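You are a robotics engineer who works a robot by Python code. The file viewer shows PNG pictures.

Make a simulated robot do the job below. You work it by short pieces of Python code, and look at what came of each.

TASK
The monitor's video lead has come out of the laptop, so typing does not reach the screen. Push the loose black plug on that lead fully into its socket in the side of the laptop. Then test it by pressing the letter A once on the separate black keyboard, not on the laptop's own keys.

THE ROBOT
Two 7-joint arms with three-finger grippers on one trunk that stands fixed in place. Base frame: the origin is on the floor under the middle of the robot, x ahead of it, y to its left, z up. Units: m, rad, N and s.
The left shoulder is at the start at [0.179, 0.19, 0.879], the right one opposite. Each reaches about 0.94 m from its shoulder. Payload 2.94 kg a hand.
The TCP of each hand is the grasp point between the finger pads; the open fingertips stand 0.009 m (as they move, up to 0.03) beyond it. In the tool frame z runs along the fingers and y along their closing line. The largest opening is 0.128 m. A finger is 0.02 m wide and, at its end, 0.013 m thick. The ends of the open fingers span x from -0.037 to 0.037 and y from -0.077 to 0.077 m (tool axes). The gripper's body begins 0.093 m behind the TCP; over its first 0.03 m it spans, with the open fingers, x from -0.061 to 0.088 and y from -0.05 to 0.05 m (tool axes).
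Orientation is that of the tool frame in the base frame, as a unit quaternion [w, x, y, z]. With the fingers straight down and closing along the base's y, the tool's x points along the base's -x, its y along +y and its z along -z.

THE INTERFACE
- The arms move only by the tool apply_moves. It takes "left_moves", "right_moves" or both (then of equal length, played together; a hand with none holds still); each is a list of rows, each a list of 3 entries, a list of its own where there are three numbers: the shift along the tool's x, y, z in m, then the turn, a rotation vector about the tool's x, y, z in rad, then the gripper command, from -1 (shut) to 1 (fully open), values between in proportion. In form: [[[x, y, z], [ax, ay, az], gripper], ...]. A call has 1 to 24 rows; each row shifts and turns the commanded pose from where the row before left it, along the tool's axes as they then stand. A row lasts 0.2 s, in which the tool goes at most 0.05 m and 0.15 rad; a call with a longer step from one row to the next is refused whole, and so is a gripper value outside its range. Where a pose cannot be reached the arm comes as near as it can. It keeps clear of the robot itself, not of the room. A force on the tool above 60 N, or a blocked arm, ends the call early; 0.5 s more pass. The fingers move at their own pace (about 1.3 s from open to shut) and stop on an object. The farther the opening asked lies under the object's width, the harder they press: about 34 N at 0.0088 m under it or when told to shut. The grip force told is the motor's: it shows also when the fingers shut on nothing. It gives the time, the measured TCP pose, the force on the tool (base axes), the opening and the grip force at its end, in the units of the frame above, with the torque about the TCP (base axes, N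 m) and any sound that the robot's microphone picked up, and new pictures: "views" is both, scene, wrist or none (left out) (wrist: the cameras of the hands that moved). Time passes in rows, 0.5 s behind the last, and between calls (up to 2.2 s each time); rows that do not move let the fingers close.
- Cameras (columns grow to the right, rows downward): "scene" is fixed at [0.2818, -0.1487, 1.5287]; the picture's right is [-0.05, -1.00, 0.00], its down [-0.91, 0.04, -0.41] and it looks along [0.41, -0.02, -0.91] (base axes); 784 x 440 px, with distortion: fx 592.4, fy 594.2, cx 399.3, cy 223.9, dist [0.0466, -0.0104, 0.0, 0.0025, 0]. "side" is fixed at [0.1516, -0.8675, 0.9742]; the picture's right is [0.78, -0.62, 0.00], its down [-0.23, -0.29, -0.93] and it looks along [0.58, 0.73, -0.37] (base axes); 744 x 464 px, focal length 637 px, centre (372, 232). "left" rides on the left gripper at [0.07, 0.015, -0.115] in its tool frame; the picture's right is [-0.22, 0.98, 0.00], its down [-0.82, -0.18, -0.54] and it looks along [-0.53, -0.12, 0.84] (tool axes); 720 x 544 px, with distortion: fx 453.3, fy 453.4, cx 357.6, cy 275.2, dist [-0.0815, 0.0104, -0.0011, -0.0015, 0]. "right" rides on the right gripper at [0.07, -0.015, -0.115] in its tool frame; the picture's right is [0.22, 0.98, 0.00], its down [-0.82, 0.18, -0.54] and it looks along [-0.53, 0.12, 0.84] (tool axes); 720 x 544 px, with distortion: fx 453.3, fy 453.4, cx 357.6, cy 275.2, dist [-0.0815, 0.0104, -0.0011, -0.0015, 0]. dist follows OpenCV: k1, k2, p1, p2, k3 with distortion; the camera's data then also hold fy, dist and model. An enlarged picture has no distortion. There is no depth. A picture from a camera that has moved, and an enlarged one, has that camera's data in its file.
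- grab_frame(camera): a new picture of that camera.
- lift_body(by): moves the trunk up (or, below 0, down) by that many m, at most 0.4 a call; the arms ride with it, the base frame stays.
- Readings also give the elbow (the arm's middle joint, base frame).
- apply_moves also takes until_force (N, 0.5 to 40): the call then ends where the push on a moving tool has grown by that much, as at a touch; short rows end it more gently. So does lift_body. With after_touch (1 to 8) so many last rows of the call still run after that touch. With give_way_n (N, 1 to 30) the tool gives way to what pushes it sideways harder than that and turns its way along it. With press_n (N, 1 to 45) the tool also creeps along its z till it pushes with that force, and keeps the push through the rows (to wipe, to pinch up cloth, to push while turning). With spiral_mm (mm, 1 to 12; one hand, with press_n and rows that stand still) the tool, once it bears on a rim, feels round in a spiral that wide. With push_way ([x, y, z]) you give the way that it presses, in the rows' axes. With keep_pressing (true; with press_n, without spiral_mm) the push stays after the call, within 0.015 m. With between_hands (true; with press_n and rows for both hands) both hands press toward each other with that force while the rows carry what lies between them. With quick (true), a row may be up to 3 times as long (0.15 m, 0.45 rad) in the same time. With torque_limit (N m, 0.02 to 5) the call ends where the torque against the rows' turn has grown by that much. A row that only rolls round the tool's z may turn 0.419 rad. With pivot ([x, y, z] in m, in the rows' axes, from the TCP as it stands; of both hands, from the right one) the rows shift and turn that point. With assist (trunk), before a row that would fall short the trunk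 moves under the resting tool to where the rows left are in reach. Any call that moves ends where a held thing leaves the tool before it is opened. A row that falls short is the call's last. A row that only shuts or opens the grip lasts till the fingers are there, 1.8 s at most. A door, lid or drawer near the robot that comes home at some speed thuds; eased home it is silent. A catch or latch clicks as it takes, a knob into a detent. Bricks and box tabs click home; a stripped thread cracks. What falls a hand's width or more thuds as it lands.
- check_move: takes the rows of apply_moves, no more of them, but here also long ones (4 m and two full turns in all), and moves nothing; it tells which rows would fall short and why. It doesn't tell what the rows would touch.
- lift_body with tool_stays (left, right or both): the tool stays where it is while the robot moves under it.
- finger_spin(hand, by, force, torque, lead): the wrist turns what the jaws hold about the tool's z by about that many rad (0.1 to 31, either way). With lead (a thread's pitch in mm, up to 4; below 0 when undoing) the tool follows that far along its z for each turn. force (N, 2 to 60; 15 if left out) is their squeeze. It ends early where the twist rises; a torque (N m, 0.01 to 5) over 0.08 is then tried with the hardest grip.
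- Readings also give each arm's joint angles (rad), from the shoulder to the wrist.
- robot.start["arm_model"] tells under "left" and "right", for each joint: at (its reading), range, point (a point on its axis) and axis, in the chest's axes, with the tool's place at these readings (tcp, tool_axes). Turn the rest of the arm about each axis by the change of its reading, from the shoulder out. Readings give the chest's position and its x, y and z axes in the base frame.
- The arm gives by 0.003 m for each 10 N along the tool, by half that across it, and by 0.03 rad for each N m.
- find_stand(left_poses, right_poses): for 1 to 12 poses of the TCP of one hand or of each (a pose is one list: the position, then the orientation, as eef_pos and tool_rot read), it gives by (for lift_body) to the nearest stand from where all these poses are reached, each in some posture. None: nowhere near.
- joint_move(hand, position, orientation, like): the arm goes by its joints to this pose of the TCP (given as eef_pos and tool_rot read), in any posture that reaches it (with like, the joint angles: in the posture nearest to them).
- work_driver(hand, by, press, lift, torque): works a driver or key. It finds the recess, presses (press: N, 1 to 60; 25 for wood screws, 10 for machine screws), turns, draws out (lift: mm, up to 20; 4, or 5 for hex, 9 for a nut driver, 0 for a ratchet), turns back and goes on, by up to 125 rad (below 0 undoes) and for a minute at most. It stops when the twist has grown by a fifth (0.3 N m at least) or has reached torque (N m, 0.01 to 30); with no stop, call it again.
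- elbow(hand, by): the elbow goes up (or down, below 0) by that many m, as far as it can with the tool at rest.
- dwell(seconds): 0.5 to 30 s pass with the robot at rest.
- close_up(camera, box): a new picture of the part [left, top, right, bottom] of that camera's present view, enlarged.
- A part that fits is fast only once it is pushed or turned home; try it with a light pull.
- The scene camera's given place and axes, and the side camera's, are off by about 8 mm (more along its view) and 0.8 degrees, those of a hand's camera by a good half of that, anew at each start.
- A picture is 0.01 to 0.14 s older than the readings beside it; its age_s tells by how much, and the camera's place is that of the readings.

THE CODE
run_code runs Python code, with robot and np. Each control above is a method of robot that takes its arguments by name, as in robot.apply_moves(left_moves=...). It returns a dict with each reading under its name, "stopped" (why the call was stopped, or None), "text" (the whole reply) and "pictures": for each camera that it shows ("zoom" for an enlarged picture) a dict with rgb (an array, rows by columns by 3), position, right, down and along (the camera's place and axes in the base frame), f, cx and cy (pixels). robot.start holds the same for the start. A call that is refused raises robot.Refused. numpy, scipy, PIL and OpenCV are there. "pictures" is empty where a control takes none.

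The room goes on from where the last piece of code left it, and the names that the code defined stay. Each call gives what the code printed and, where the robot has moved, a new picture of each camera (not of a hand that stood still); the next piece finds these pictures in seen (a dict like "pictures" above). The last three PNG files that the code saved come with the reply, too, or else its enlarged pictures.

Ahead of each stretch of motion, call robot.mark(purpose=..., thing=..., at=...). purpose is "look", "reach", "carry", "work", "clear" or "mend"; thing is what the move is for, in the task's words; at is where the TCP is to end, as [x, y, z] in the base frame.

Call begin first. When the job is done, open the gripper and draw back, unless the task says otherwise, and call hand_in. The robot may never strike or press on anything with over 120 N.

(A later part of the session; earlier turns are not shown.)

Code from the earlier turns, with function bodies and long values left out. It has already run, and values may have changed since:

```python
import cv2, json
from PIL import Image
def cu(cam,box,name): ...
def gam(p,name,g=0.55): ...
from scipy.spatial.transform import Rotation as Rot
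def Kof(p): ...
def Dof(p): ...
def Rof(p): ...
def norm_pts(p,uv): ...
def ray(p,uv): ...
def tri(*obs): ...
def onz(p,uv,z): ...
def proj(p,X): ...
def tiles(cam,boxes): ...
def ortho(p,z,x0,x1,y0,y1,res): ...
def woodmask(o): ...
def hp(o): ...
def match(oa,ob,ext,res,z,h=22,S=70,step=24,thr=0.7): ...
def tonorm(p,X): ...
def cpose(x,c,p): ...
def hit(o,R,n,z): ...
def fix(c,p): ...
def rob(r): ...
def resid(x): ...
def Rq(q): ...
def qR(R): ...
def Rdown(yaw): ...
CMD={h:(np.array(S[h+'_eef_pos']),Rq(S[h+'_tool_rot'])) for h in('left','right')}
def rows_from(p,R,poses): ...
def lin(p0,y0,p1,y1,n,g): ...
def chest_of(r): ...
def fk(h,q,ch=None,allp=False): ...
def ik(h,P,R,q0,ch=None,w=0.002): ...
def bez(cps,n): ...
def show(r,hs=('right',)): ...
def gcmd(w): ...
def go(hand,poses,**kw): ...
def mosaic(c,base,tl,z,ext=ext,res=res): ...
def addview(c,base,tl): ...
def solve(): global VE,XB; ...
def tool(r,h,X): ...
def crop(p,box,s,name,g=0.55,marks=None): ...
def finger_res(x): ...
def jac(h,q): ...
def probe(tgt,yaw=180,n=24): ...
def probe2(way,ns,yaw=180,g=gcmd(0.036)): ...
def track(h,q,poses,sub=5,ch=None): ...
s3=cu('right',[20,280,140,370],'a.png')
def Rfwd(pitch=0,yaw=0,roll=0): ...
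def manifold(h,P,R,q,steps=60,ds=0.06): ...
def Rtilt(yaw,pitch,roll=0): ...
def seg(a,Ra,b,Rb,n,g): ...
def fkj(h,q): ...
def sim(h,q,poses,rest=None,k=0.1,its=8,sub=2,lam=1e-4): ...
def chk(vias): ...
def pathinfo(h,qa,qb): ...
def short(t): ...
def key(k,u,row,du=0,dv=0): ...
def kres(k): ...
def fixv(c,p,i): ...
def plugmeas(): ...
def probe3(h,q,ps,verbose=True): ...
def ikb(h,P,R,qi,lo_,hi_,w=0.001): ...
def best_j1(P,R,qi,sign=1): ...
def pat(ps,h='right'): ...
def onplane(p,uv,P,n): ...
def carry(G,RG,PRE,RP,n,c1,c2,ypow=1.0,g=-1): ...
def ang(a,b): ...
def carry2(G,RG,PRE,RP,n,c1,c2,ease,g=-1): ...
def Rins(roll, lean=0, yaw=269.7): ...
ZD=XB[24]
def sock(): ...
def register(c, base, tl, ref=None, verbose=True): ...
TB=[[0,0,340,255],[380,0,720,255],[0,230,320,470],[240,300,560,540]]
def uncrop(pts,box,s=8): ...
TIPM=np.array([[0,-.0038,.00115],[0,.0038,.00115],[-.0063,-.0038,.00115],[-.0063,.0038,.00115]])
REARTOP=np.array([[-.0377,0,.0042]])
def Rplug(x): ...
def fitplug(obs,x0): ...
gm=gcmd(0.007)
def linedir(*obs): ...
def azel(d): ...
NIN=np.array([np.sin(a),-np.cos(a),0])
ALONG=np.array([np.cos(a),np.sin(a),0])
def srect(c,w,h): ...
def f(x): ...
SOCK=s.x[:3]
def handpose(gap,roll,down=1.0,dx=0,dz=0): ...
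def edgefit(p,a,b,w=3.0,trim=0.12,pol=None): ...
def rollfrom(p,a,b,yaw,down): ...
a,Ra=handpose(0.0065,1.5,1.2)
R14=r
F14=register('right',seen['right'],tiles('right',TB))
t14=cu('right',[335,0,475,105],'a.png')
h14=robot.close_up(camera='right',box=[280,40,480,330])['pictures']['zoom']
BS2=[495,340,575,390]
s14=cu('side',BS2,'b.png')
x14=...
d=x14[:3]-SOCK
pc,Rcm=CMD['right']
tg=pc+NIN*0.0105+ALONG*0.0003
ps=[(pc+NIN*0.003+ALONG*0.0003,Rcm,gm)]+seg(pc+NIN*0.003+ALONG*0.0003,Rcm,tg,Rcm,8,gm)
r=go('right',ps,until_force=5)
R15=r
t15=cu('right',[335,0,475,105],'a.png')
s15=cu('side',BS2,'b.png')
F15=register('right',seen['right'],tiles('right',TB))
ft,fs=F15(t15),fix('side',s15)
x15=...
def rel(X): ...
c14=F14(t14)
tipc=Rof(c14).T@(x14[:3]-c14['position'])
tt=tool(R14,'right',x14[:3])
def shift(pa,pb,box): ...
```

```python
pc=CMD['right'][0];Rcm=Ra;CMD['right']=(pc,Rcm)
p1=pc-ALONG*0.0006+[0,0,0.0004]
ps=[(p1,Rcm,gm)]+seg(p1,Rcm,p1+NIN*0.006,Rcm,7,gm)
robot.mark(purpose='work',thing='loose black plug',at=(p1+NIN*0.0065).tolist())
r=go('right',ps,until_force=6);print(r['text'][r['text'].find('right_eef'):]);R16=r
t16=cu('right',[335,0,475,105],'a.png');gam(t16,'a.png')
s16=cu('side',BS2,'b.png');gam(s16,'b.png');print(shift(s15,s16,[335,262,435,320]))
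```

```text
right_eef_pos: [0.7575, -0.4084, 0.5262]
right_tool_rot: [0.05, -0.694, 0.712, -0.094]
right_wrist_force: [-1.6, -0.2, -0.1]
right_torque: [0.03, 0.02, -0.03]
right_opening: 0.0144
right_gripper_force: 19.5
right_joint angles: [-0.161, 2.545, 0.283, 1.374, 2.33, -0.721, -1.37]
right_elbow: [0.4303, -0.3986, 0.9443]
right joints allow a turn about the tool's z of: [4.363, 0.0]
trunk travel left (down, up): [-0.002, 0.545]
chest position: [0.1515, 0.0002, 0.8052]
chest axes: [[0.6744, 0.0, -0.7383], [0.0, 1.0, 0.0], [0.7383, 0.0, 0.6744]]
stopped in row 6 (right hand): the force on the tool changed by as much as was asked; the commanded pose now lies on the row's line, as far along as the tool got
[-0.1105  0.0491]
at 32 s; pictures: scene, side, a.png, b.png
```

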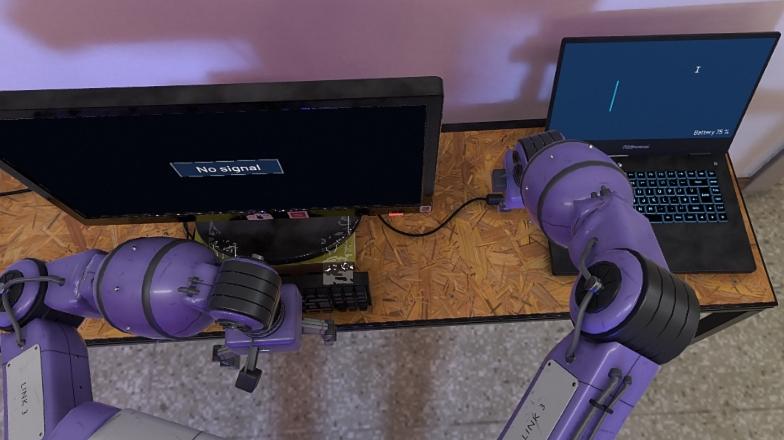

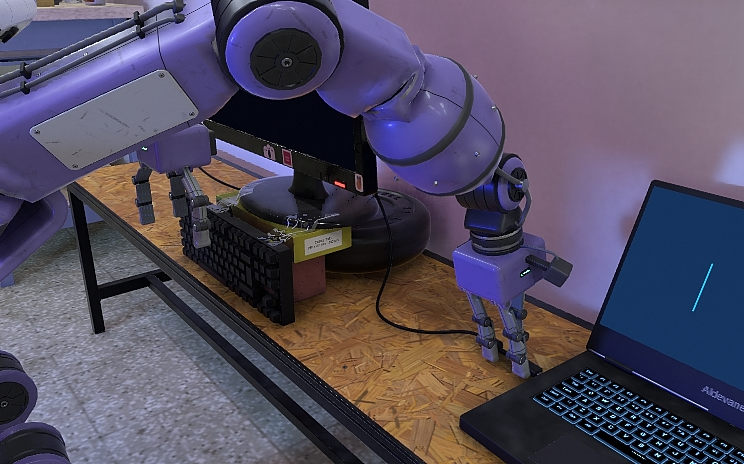

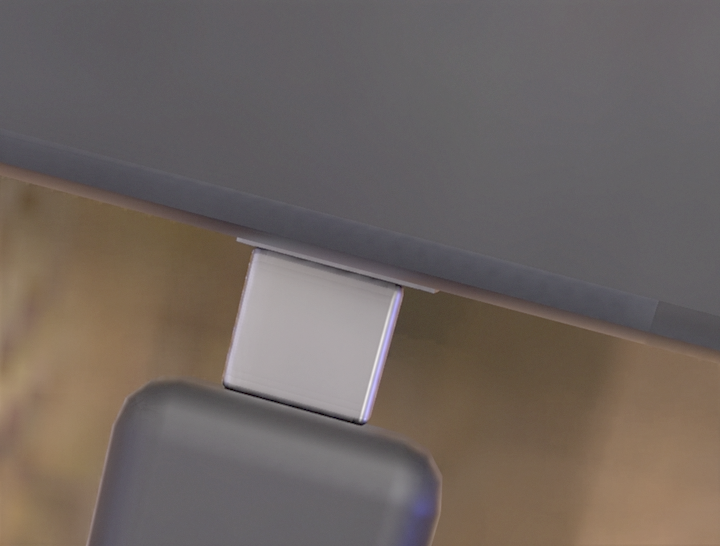

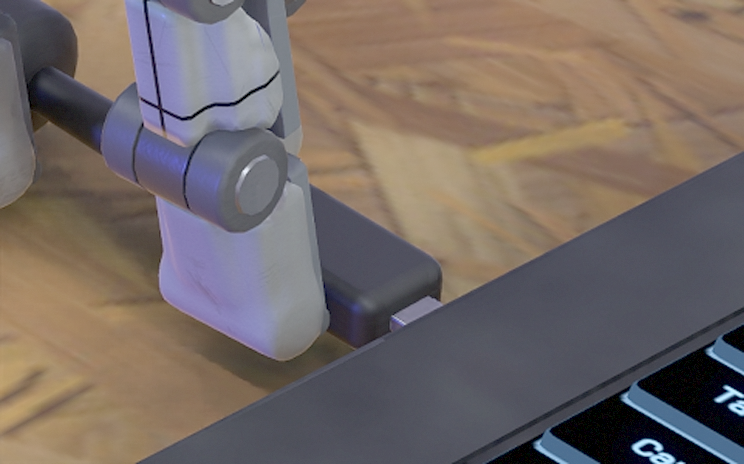

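```python
way=(Ra.T@NIN).round(4).tolist();print(way)
LAP0=robot.close_up(camera='scene',box=[660,140,780,280])['pictures']['zoom']
robot.mark(purpose='work',thing='loose black plug',at=(np.array(R16['right_eef_pos'])+NIN*0.0065).tolist())
r=robot.apply_moves(right_moves=[[[0,0,0],[0,0,0],gm]]*3,press_n=11,spiral_mm=2.5,push_way=way)
print(r['text'][r['text'].find('right_eef'):],r['clock']);R17=r
t17=cu('right',[335,0,475,105],'a.png');gam(t17,'a.png')
s17=cu('side',BS2,'b.png');gam(s17,'b.png');print('laptop shift',shift(s16,s17,[560,380,730,455]))
```

```text
[0.9978, 0.0165, 0.0634]
right_eef_pos: [0.7565, -0.4124, 0.5268]
right_tool_rot: [0.062, -0.695, 0.71, -0.096]
right_wrist_force: [-4.2, 7.2, 0.8]
right_mean force: [0.75, 7.8, 0.65]
right_torque: [0.09, 0.13, -0.16]
right_opening: 0.0144
right_gripper_force: 20.2
right_joint angles: [-0.501, 2.288, 0.951, 1.374, 1.831, -0.963, -1.185]
right_elbow: [0.3972, -0.4626, 0.8819]
right joints allow a turn about the tool's z of: [0.698, -1.745]
the right tool went since the first touch: [-0.0016, -0.0035, 0.0006]
the right upper arm leant on something, up to 27 N
trunk travel left (down, up): [-0.002, 0.545]
chest position: [0.1526, 0.0002, 0.8042]
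chest axes: [[0.675, -0.0003, -0.7378], [-0.0001, 1.0, -0.0004], [0.7378, 0.0003, 0.675]] 49.8
laptop shift [0.1041 0.062 ]
at 50 s; pictures: scene, right, side, a.png, b.png
```

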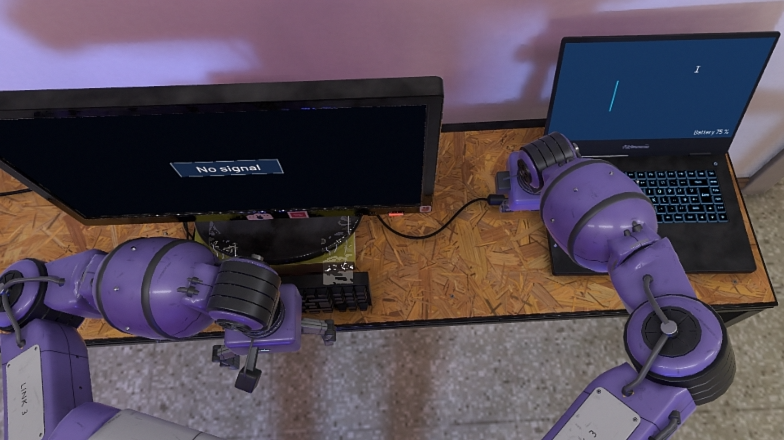

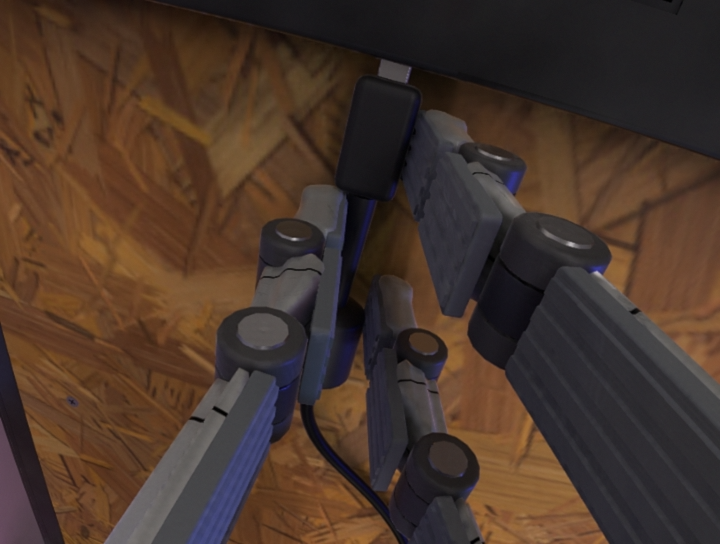

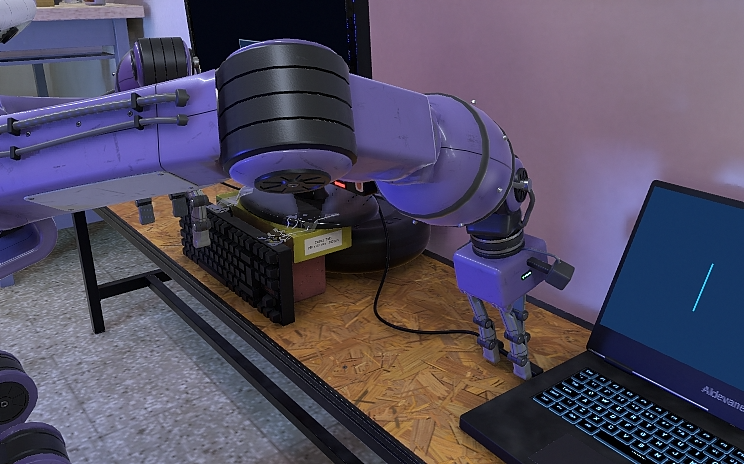

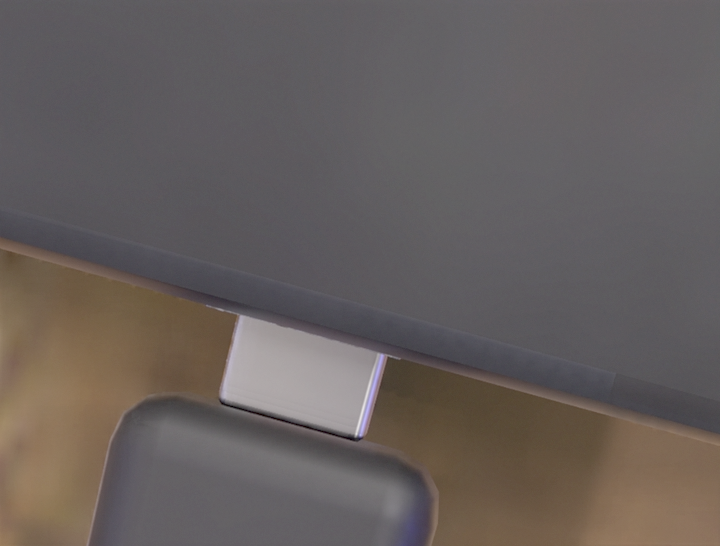

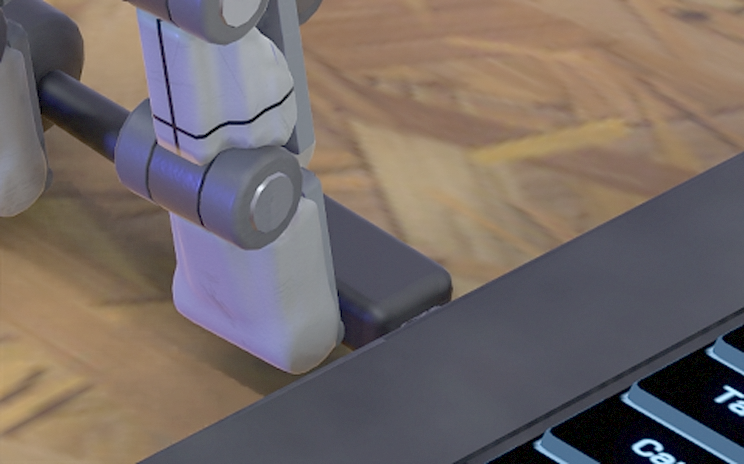

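```python
robot.mark(purpose='mend',thing='loose black plug',at=list(R17['right_eef_pos']))
r=robot.elbow(hand='right',by=0.06)
print(r['text'][r['text'].find('right_eef'):],r['clock']);R18=r
t18=cu('right',[335,0,475,105],'a.png');gam(t18,'a.png')
s18=cu('side',BS2,'b.png');gam(s18,'b.png');print('laptop shift',shift(s16,s18,[560,380,730,455]))
```

```text
right_eef_pos: [0.7566, -0.4124, 0.5268]
right_tool_rot: [0.061, -0.695, 0.71, -0.095]
right_wrist_force: [-3.4, 7.8, 0.7]
right_torque: [0.06, 0.08, -0.18]
right_opening: 0.0144
right_gripper_force: 20.5
right_joint angles: [-0.501, 2.29, 0.951, 1.372, 1.831, -0.965, -1.185]
right_elbow: [0.3972, -0.4626, 0.8819]
right hand out of reach, approached as far as the arm can: row 1
trunk travel left (down, up): [-0.002, 0.545]
chest position: [0.1526, 0.0002, 0.8042]
chest axes: [[0.675, -0.0003, -0.7378], [0.0, 1.0, -0.0004], [0.7378, 0.0003, 0.675]] 50.3
laptop shift [0.1037 0.0617]
at 50 s; pictures: scene, side, a.png, b.png
```

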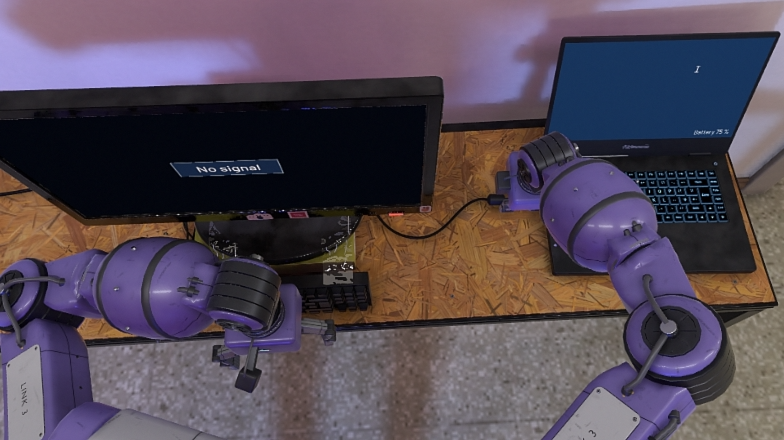

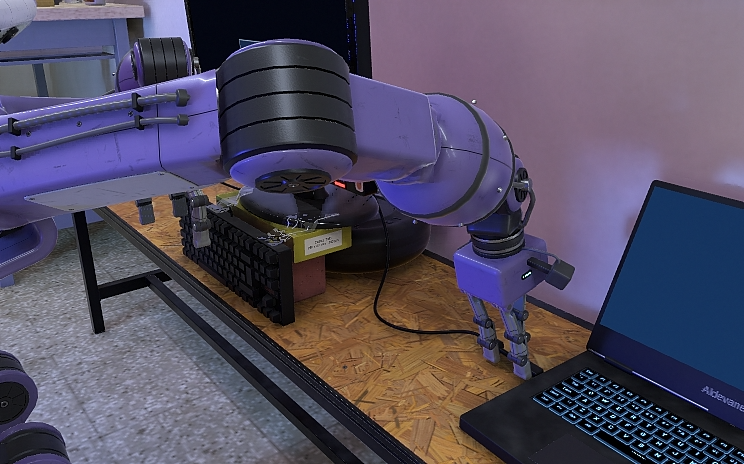

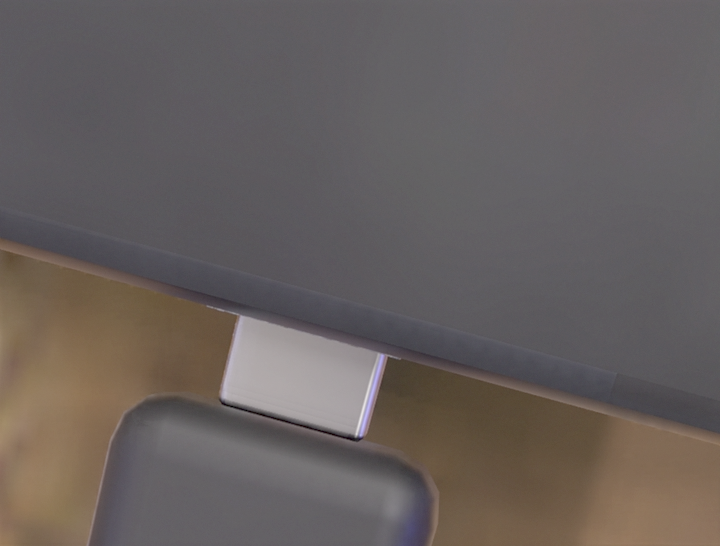

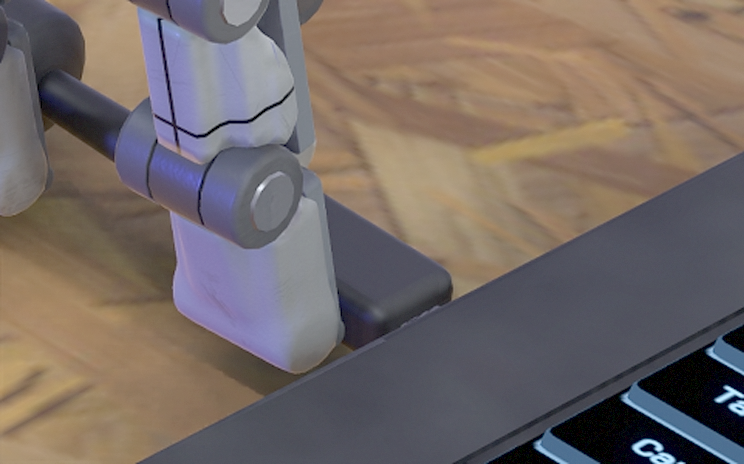

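```python
CMD['right']=(np.array(R18['right_eef_pos']),Ra);pc,Rcm=CMD['right']
CH=chest_of(R18);q18=np.array(R18['right_joint angles'])
for n,d in (('in',NIN*0.03),('out',-NIN*0.03),('-x',-ALONG*0.03),('+x',ALONG*0.03),('up',np.array([0,0,0.12])),('down',np.array([0,0,-0.03]))):
    ps=seg(pc,Rcm,pc+d,Rcm,4,gm);print(n,track('right',q18,[(p+fk('right',q18)[0]-pc,fk('right',q18)[1],0) for p,R,_ in ps])[:,0].round(2),*pat(ps))
F18=register('right',robot.grab_frame(camera='right')['pictures']['right'],tiles('right',TB));ft=F18(t18)
h18=robot.close_up(camera='right',box=[280,40,480,330])['pictures']['zoom']
for uv in ((363,441),(219,402)): print(rel(onz(ft,uv,SOCK[2]+0.0012)))
print('dirs',azel(onz(ft,(0,249),ZD+.016)-onz(ft,(720,441),ZD+.016)),azel(onz(ft,(226,405),ZD+.013)-onz(ft,(357,440),ZD+.013)))
print(Rot.from_matrix(Rq(R18['right_tool_rot'])@Ra.T).as_rotvec(degrees=True))
gam(h18,'a.png')
```

```text
in [-0.51 -0.51 -0.52 -0.52] .... 
out [-0.5  -0.49 -0.49 -0.49] .... 
-x [-0.49 -0.48 -0.46 -0.45] .... 
+x [-0.51 -0.53 -0.54 -0.56] .... 
up [-0.44 -0.39 -0.34 -0.29] .... 
down [-0.52 -0.53 -0.55 -0.56] .... 
reg 455 [ 0.0008 -0.0007 -0.0011  0.0024  0.0005  0.0002] 0.5539866052969039
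along -4.20 gap 4.29 up 1.20
along 3.73 gap 4.33 up 1.20
dirs (np.float64(358.115508019057), np.float64(0.0)) (np.float64(358.25134568333146), np.float64(0.0))
[ 1.1128 -1.1929  0.4998]
at 50 s; pictures: scene, side, a.png
```

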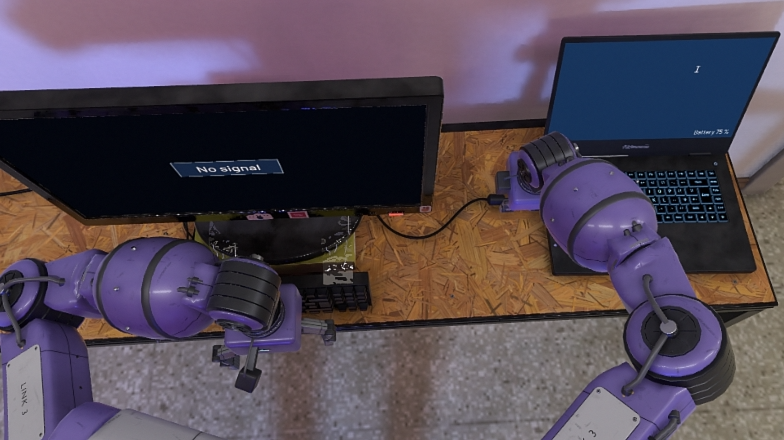

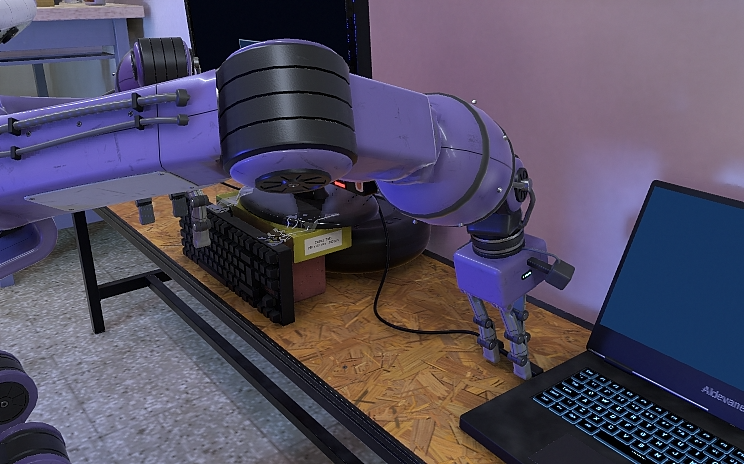

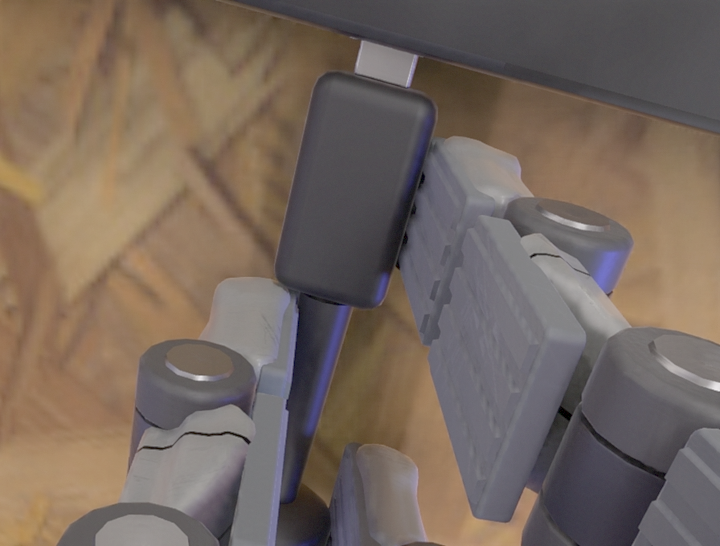

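```python
pc,Rcm=CMD['right'];piv=SOCK+NIN*0.001
dR=Rot.from_rotvec([-1.4,2.0,-0.2],degrees=True)
ps=[]
for k in (1,2,3):
    M=Rot.from_rotvec(dR.as_rotvec()*k/3).as_matrix();ps.append((piv+M@(pc-piv)-ALONG*0.0004*k/3+NIN*0.0003*k,M@Rcm,gm))
p1,Rl_=ps[-1][0],ps[-1][1]
ps+=seg(p1,Rl_,p1+NIN*0.0056,Rl_,8,gm);print(pat(ps))
robot.mark(purpose='work',thing='loose black plug',at=(pc+NIN*0.0045).tolist())
r=go('right',ps,until_force=12);print(r['text'][r['text'].find('right_eef'):],r['clock']);R19=r
t19=cu('right',[335,0,475,105],'a.png');gam(t19,'a.png')
s19=cu('side',BS2,'b.png');gam(s19,'b.png');print('laptop shift',shift(s16,s19,[560,380,700,430]))
```

```text
('...........', '')
right_eef_pos: [0.7579, -0.4152, 0.5258]
right_tool_rot: [0.039, -0.697, 0.711, -0.087]
right_wrist_force: [-1.2, 13.1, 2.1]
right_torque: [0.16, 0.05, -0.03]
right_opening: 0.0144
right_gripper_force: 20.1
right_joint angles: [-0.513, 2.327, 0.951, 1.314, 1.866, -1.012, -1.222]
right_elbow: [0.4051, -0.4547, 0.8829]
right joints allow a turn about the tool's z of: [0.873, -1.745]
trunk travel left (down, up): [-0.002, 0.545]
chest position: [0.1525, 0.0005, 0.8042]
chest axes: [[0.675, -0.0005, -0.7378], [0.0, 1.0, -0.0007], [0.7378, 0.0005, 0.675]]
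heard: snap 53.0
laptop shift [0.1031 0.0093]
at 53 s; pictures: scene, right, side, a.png, b.png
```

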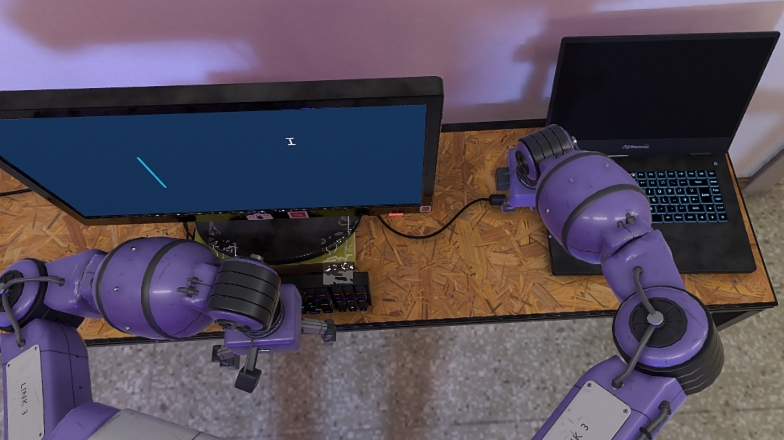

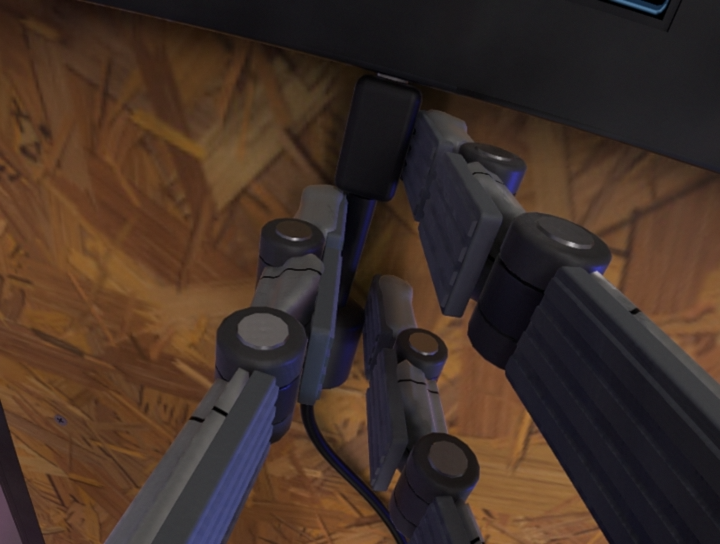

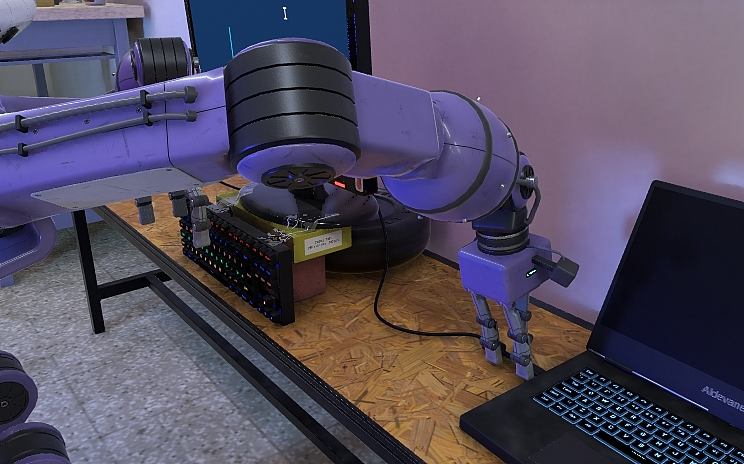

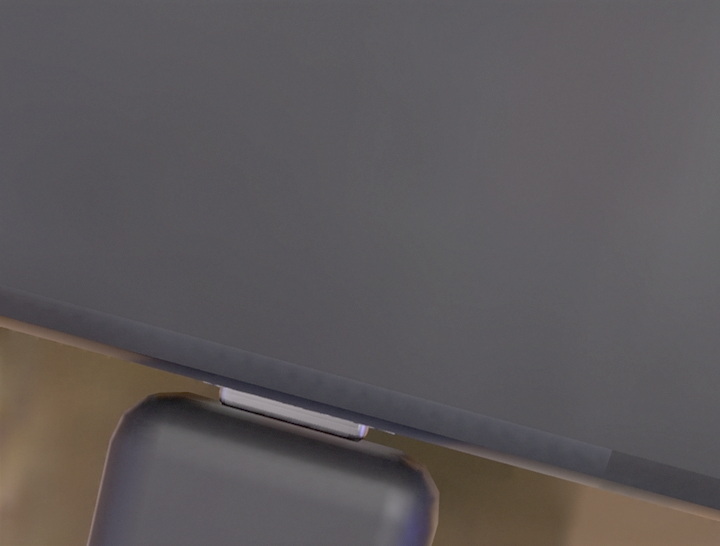

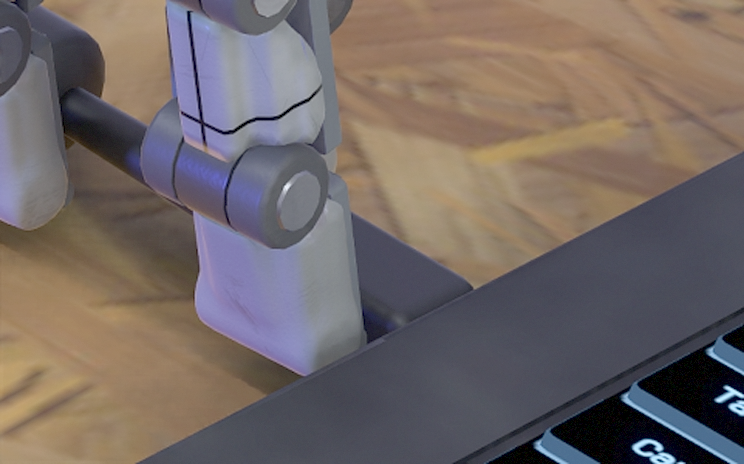

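```python
pc,Rcm=CMD['right'];p1=pc+NIN*0.0012
robot.mark(purpose='work',thing='loose black plug',at=list(R19['right_eef_pos']))
r=go('right',seg(pc,Rcm,p1,Rcm,2,gm)+[(p1,Rcm,gm)]*2,until_force=8);print(r['text'][r['text'].find('right_eef'):],r['clock']);R20=r
t20=cu('right',[335,0,475,105],'a.png');gam(t20,'a.png')
s20=cu('side',BS2,'b.png');gam(s20,'b.png');print('laptop shift',shift(s16,s20,[560,380,700,430]),'plug',shift(s19,s20,[20,15,130,130]))
print('in hand: plug',shift(t19,t20,[100,430,450,540]),'laptop edge',shift(t19,t20,[560,420,700,525]))
```

```text
right_eef_pos: [0.7572, -0.4164, 0.526]
right_tool_rot: [0.038, -0.698, 0.71, -0.086]
right_wrist_force: [-1.0, 13.8, 2.1]
right_mean force: [-1.6, 13.7, 1.79]
right_torque: [0.18, 0.05, -0.01]
right_opening: 0.0144
right_gripper_force: 20.9
right_joint angles: [-0.513, 2.325, 0.951, 1.312, 1.868, -1.012, -1.227]
right_elbow: [0.4058, -0.455, 0.8819]
right joints allow a turn about the tool's z of: [0.873, -1.745]
trunk travel left (down, up): [-0.002, 0.545]
chest position: [0.1526, 0.0005, 0.8042]
chest axes: [[0.675, -0.0006, -0.7378], [0.0, 1.0, -0.0008], [0.7378, 0.0006, 0.675]] 54.0
laptop shift [0.119  0.0066] plug [4.9974 3.0979]
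Traceback (most recent call last):
  File "code92", line 6, in <module>
    print('in hand: plug',shift(t19,t20,[100,430,450,540]),'laptop edge',shift(t19,t20,[560,420,700,525]))
                                                                         ~~~~~^^^^^^^^^^^^^^^^^^^^^^^^^^^
  File "code86", line 12, in shift
    da=0.5*(r[a-1,b]-r[a+1,b])/(r[a-1,b]-2*r[a,b]+r[a+1,b]);db=0.5*(r[a,b-1]-r[a,b+1])/(r[a,b-1]-2*r[a,b]+r[a,b+1])
                     ~^^^^^^^
IndexError: index 442 is out of bounds for axis 0 with size 442
at 54 s; pictures: scene, side, a.png, b.png
```

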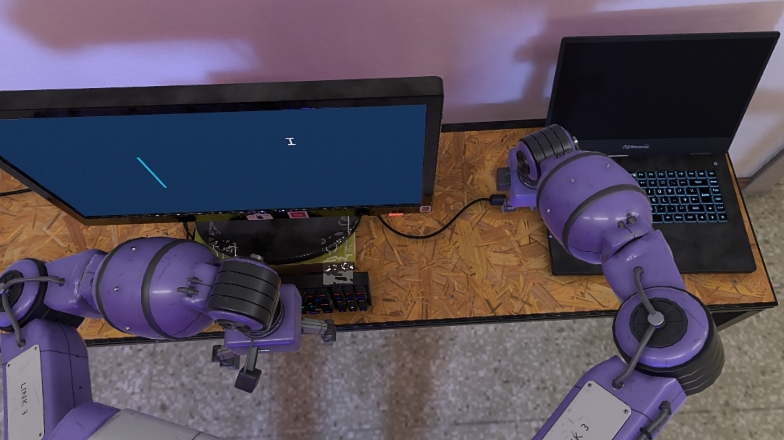

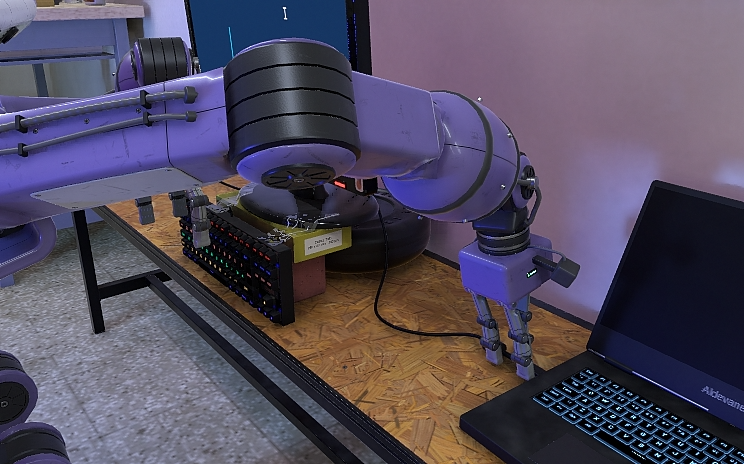

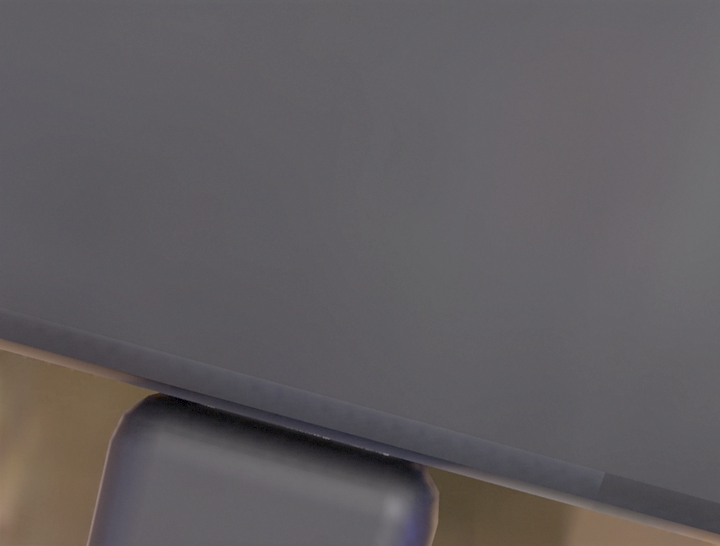

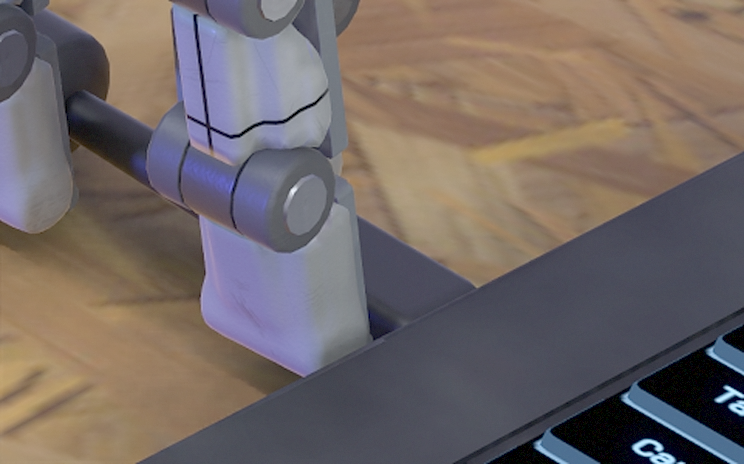

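```python
pc,Rcm=CMD['right'];p1=pc+NIN*0.001
robot.mark(purpose='work',thing='loose black plug',at=list(R20['right_eef_pos']))
r=go('right',seg(pc,Rcm,p1,Rcm,2,gm)+[(p1,Rcm,gm)]*2,until_force=8);print(r['text'][r['text'].find('right_eef'):],r['clock']);R21=r
t21=cu('right',[335,30,455,120],'a.png');gam(t21,'a.png',0.45)
s21=cu('side',BS2,'b.png');gam(s21,'b.png');print('laptop shift',shift(s16,s21,[560,380,700,430]),'plug',shift(s20,s21,[20,15,130,130]))
```

```text
right_eef_pos: [0.7572, -0.4164, 0.526]
right_tool_rot: [0.039, -0.698, 0.71, -0.086]
right_wrist_force: [-1.7, 14.5, 2.4]
right_mean force: [-1.53, 14.09, 1.73]
right_torque: [0.22, 0.0, -0.04]
right_opening: 0.0144
right_gripper_force: 19.9
right_joint angles: [-0.513, 2.325, 0.951, 1.312, 1.868, -1.012, -1.227]
right_elbow: [0.4058, -0.455, 0.8819]
right joints allow a turn about the tool's z of: [0.873, -1.745]
trunk travel left (down, up): [-0.002, 0.545]
chest position: [0.1526, 0.0005, 0.8042]
chest axes: [[0.675, -0.0006, -0.7378], [0.0, 1.0, -0.0008], [0.7378, 0.0006, 0.675]] 55.0
laptop shift [0.1398 0.0002] plug [ 0.0582 -0.1294]
at 55 s; pictures: scene, side, a.png, b.png
```

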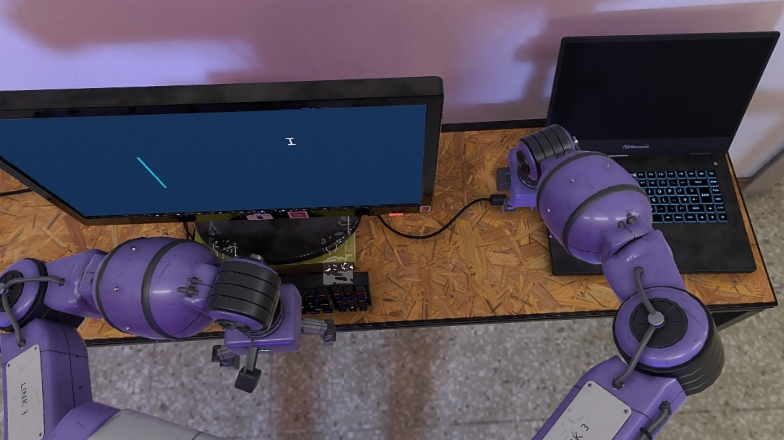

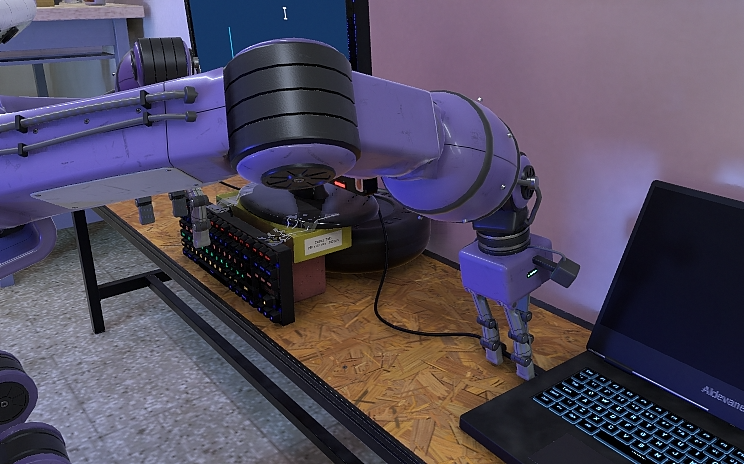

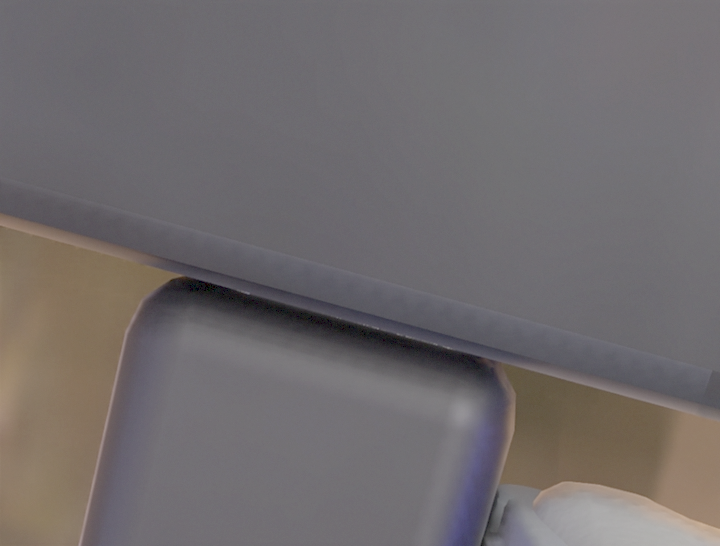

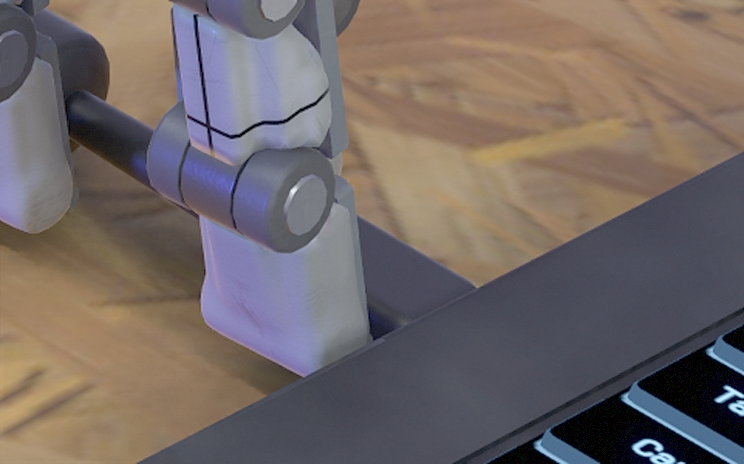

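```python
pc,Rcm=CMD['right'];p1=pc-NIN*0.008
robot.mark(purpose='work',thing='loose black plug',at=list(R21['right_eef_pos']))
r=go('right',seg(pc,Rcm,p1,Rcm,7,gm)+[(p1,Rcm,gm)]*2,until_force=17);print(r['text'][r['text'].find('right_eef'):],r['clock']);R22=r
t22=cu('right',[335,30,455,120],'a.png');gam(t22,'a.png',0.45)
s22=cu('side',BS2,'b.png');gam(s22,'b.png');print('laptop shift',shift(s16,s22,[560,380,700,430]),'plug',shift(s21,s22,[65,15,140,130]))
```

```text
right_eef_pos: [0.7583, -0.4163, 0.5258]
right_tool_rot: [0.034, -0.697, 0.711, -0.09]
right_wrist_force: [0.4, 2.6, 2.2]
right_mean force: [-0.67, 3.01, 1.28]
right_torque: [-0.01, -0.03, 0.0]
right_opening: 0.0144
right_gripper_force: 20.1
right_joint angles: [-0.508, 2.33, 0.944, 1.319, 1.852, -1.012, -1.208]
right_elbow: [0.408, -0.4554, 0.8834]
right joints allow a turn about the tool's z of: [0.698, -1.745]
trunk travel left (down, up): [-0.002, 0.545]
chest position: [0.1527, 0.0001, 0.8042]
chest axes: [[0.6749, -0.0002, -0.7379], [0.0, 1.0, -0.0002], [0.7379, 0.0001, 0.6749]] 57.0
laptop shift [ 0.1574 -0.002 ] plug [0.79   5.1449]
at 57 s; pictures: scene, side, a.png, b.png
```

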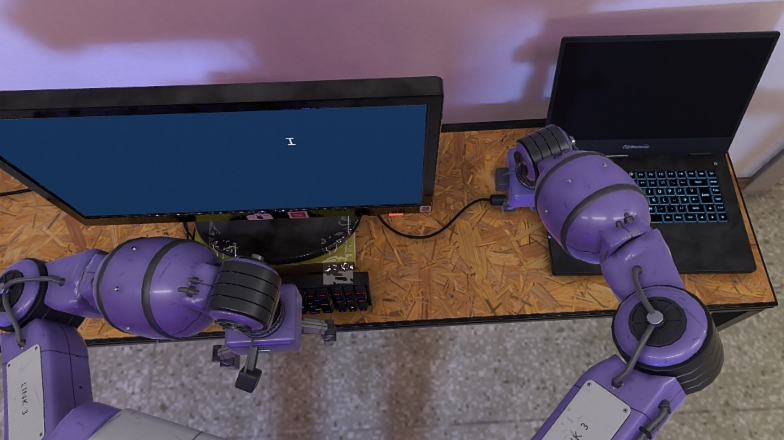

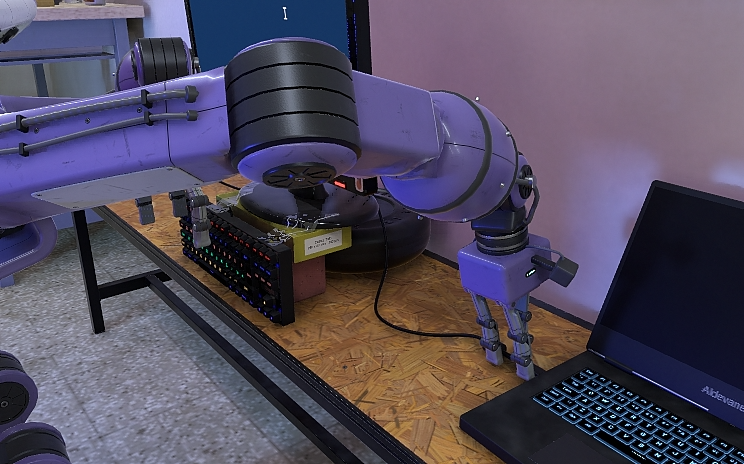

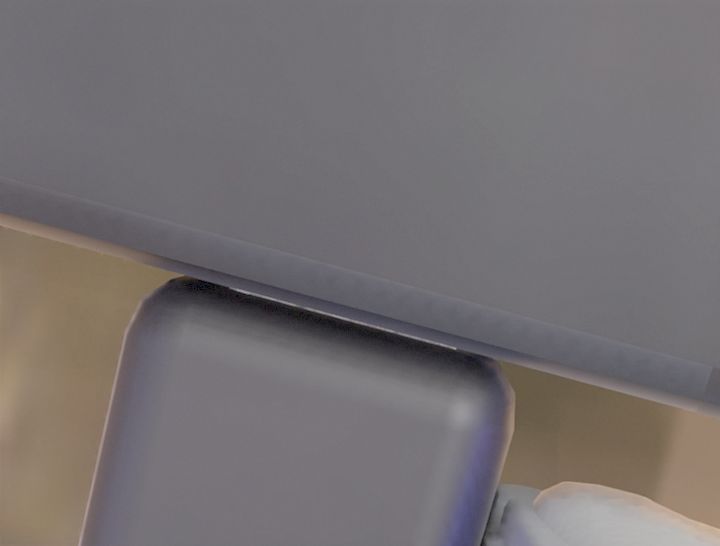

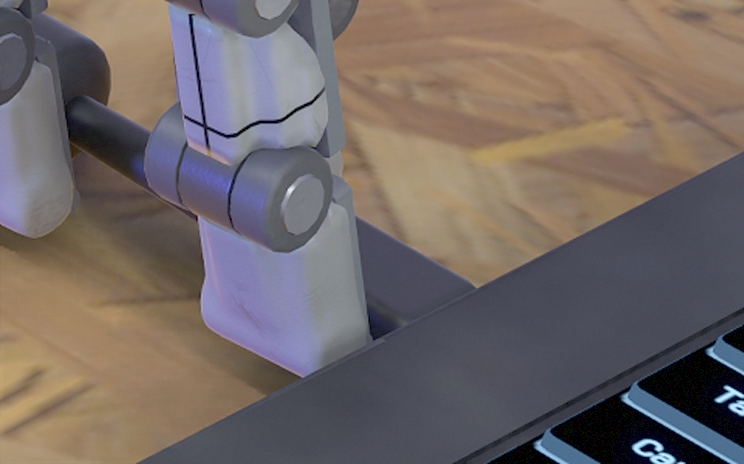

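```python
pc,Rcm=CMD['right'];p1=pc-NIN*0.0042
r=go('right',seg(pc,Rcm,p1,Rcm,3,gm)+[(p1,Rcm,gm)]*2,until_force=7);print(r['text'][r['text'].find('right_eef'):],r['clock']);R23=r
t23=cu('right',[335,30,455,120],'a.png');gam(t23,'a.png',0.45)
pc,Rcm=CMD['right'];CH=chest_of(r);q=np.array(r['right_joint angles']);o_=fk('right',q)
for d in ([-0.01,0.01,0.06],[0,0.01,0.06],[0.02,0.01,0.06],[0.0,0.02,0.12]):
    ps=seg(pc,Rcm,pc+d,Rcm,4,gm);print(d,track('right',q,[(p+o_[0]-pc,o_[1],0) for p,R,_ in ps])[:,0].round(2),*pat(ps))
```

```text
right_eef_pos: [0.7583, -0.4161, 0.5255]
right_tool_rot: [0.033, -0.697, 0.71, -0.095]
right_wrist_force: [0.7, 0.9, 0.3]
right_mean force: [2.68, -6.41, 2.55]
right_torque: [-0.01, 0.0, 0.01]
right_opening: 0.0144
right_gripper_force: 20.3
right_joint angles: [-0.503, 2.33, 0.939, 1.328, 1.84, -1.011, -1.194]
right_elbow: [0.4065, -0.455, 0.8829]
right joints allow a turn about the tool's z of: [0.175, -1.745]
trunk travel left (down, up): [0.0, 0.547]
chest position: [0.1528, -0.0001, 0.8042]
chest axes: [[0.6748, 0.0, -0.738], [0.0, 1.0, 0.0], [0.738, 0.0, 0.6748]]
stopped in row 5 (right hand): the force on the tool changed by as much as was asked; the commanded pose now lies on the row's line, as far along as the tool got 58.5
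[-0.01, 0.01, 0.06] [-0.47 -0.43 -0.4  -0.37] .... 
[0, 0.01, 0.06] [-0.47 -0.44 -0.41 -0.38] .... 
[0.02, 0.01, 0.06] [-0.48 -0.46 -0.44 -0.42] .... 
[0.0, 0.02, 0.12] [-0.44 -0.38 -0.33 -0.28] ....
at 58 s; pictures: scene, side, a.png
```

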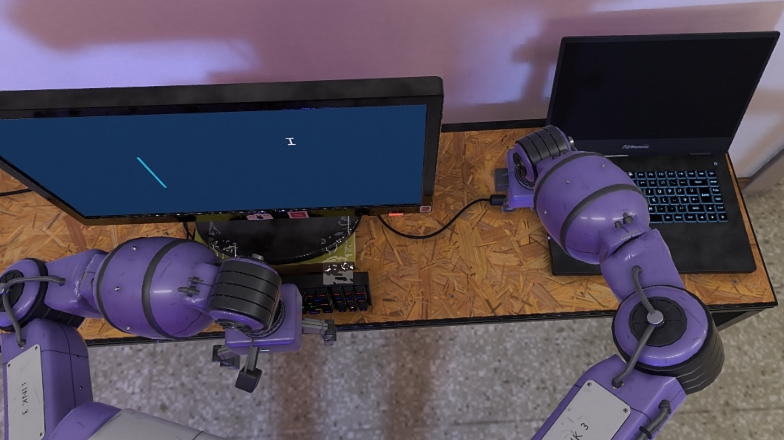

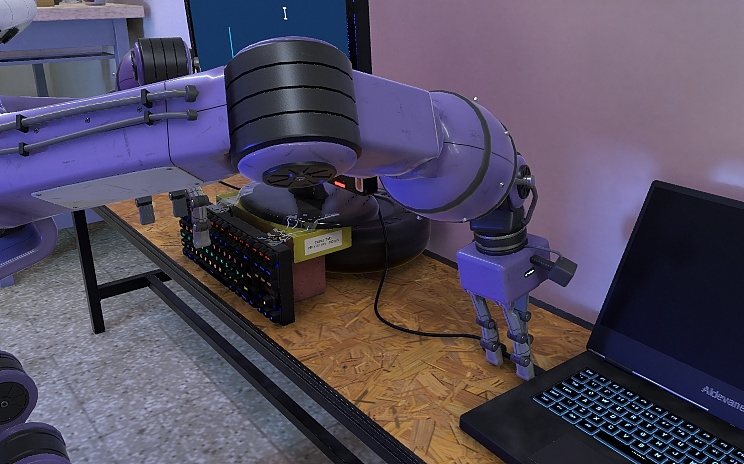

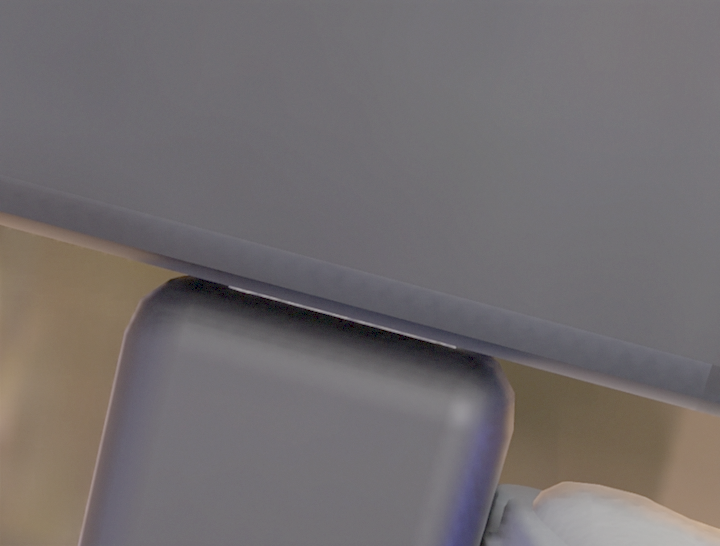

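```python
CMD['right']=(np.array(R23['right_eef_pos']),Rq(R23['right_tool_rot']));pc,Rcm=CMD['right']
up=-Rcm[:,2];Rend=Rins(-2,-2,272)
rv=Rot.from_matrix(Rend@Rcm.T).as_rotvec()
ps=[(pc,Rcm,gcmd(0.024)),(pc+up*0.003,Rcm,gcmd(0.034))]
for z,f_,w in ((0.012,0.15,0.04),(0.024,0.4,0.055),(0.038,0.65,0.08),(0.05,0.85,0.11),(0.058,1,0.128)):
    ps.append((pc+[0.003*f_,0,z],Rot.from_rotvec(rv*f_).as_matrix()@Rcm,gcmd(w)))
print(track('right',q,[(p+o_[0]-pc,R@Rcm.T@o_[1],0) for p,R,_ in ps])[:,:2].round(2).T);s_=pat(ps);print(s_);assert 'x' not in s_[0]
print(np.array([p+R@[0.037,0,0.026] for p,R,_ in ps]))
robot.mark(purpose='clear',thing='loose black plug',at=ps[-1][0].tolist())
r=go('right',ps);print(r['text']);R24=r
k4=cu('side',[160,185,300,330],'a.png');gam(k4,'a.png',0.6)
```

```text
[[-0.5  -0.5  -0.5  -0.51 -0.52 -0.52 -0.53]
 [ 2.33  2.33  2.34  2.36  2.39  2.42  2.45]]
('.......', '')
[[ 0.762  -0.4553  0.5032]
 [ 0.7615 -0.455   0.5061]
 [ 0.762  -0.4548  0.5144]
 [ 0.762  -0.4541  0.5251]
 [ 0.7619 -0.4533  0.5378]
 [ 0.7618 -0.4527  0.5489]
 [ 0.7617 -0.4522  0.5562]]
clock: 60.6
left_eef_pos: [0.4882, 0.0082, 0.6326]
left_tool_rot: [0.0, 0.0, 1.0, 0.0]
left_wrist_force: [0.2, 0.1, -0.2]
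left_torque: [0.01, 0.02, 0.02]
left_opening: 0.1279
left_gripper_force: 0.1
left_joint angles: [2.053, 0.888, -0.831, 2.29, 1.669, -1.965, 1.838]
left_elbow: [0.5411, 0.3121, 0.7397]
right_eef_pos: [0.7601, -0.4155, 0.582]
right_tool_rot: [0.0, 0.72, -0.694, -0.026]
right_wrist_force: [-0.1, 0.1, 0.5]
right_torque: [0.0, -0.01, -0.04]
right_opening: 0.1281
right_gripper_force: 0.1
right_joint angles: [-0.532, 2.45, 1.023, 0.956, 2.135, -1.375, -1.546]
right_elbow: [0.436, -0.4224, 0.8843]
right joints allow a turn about the tool's z of: [0.349, -1.396]
trunk travel left (down, up): [0.0, 0.547]
chest position: [0.1528, -0.0001, 0.8042]
chest axes: [[0.6748, 0.0, -0.738], [0.0, 1.0, 0.0], [0.738, 0.0, 0.6748]]
at 61 s; pictures: scene, right, side, a.png
```

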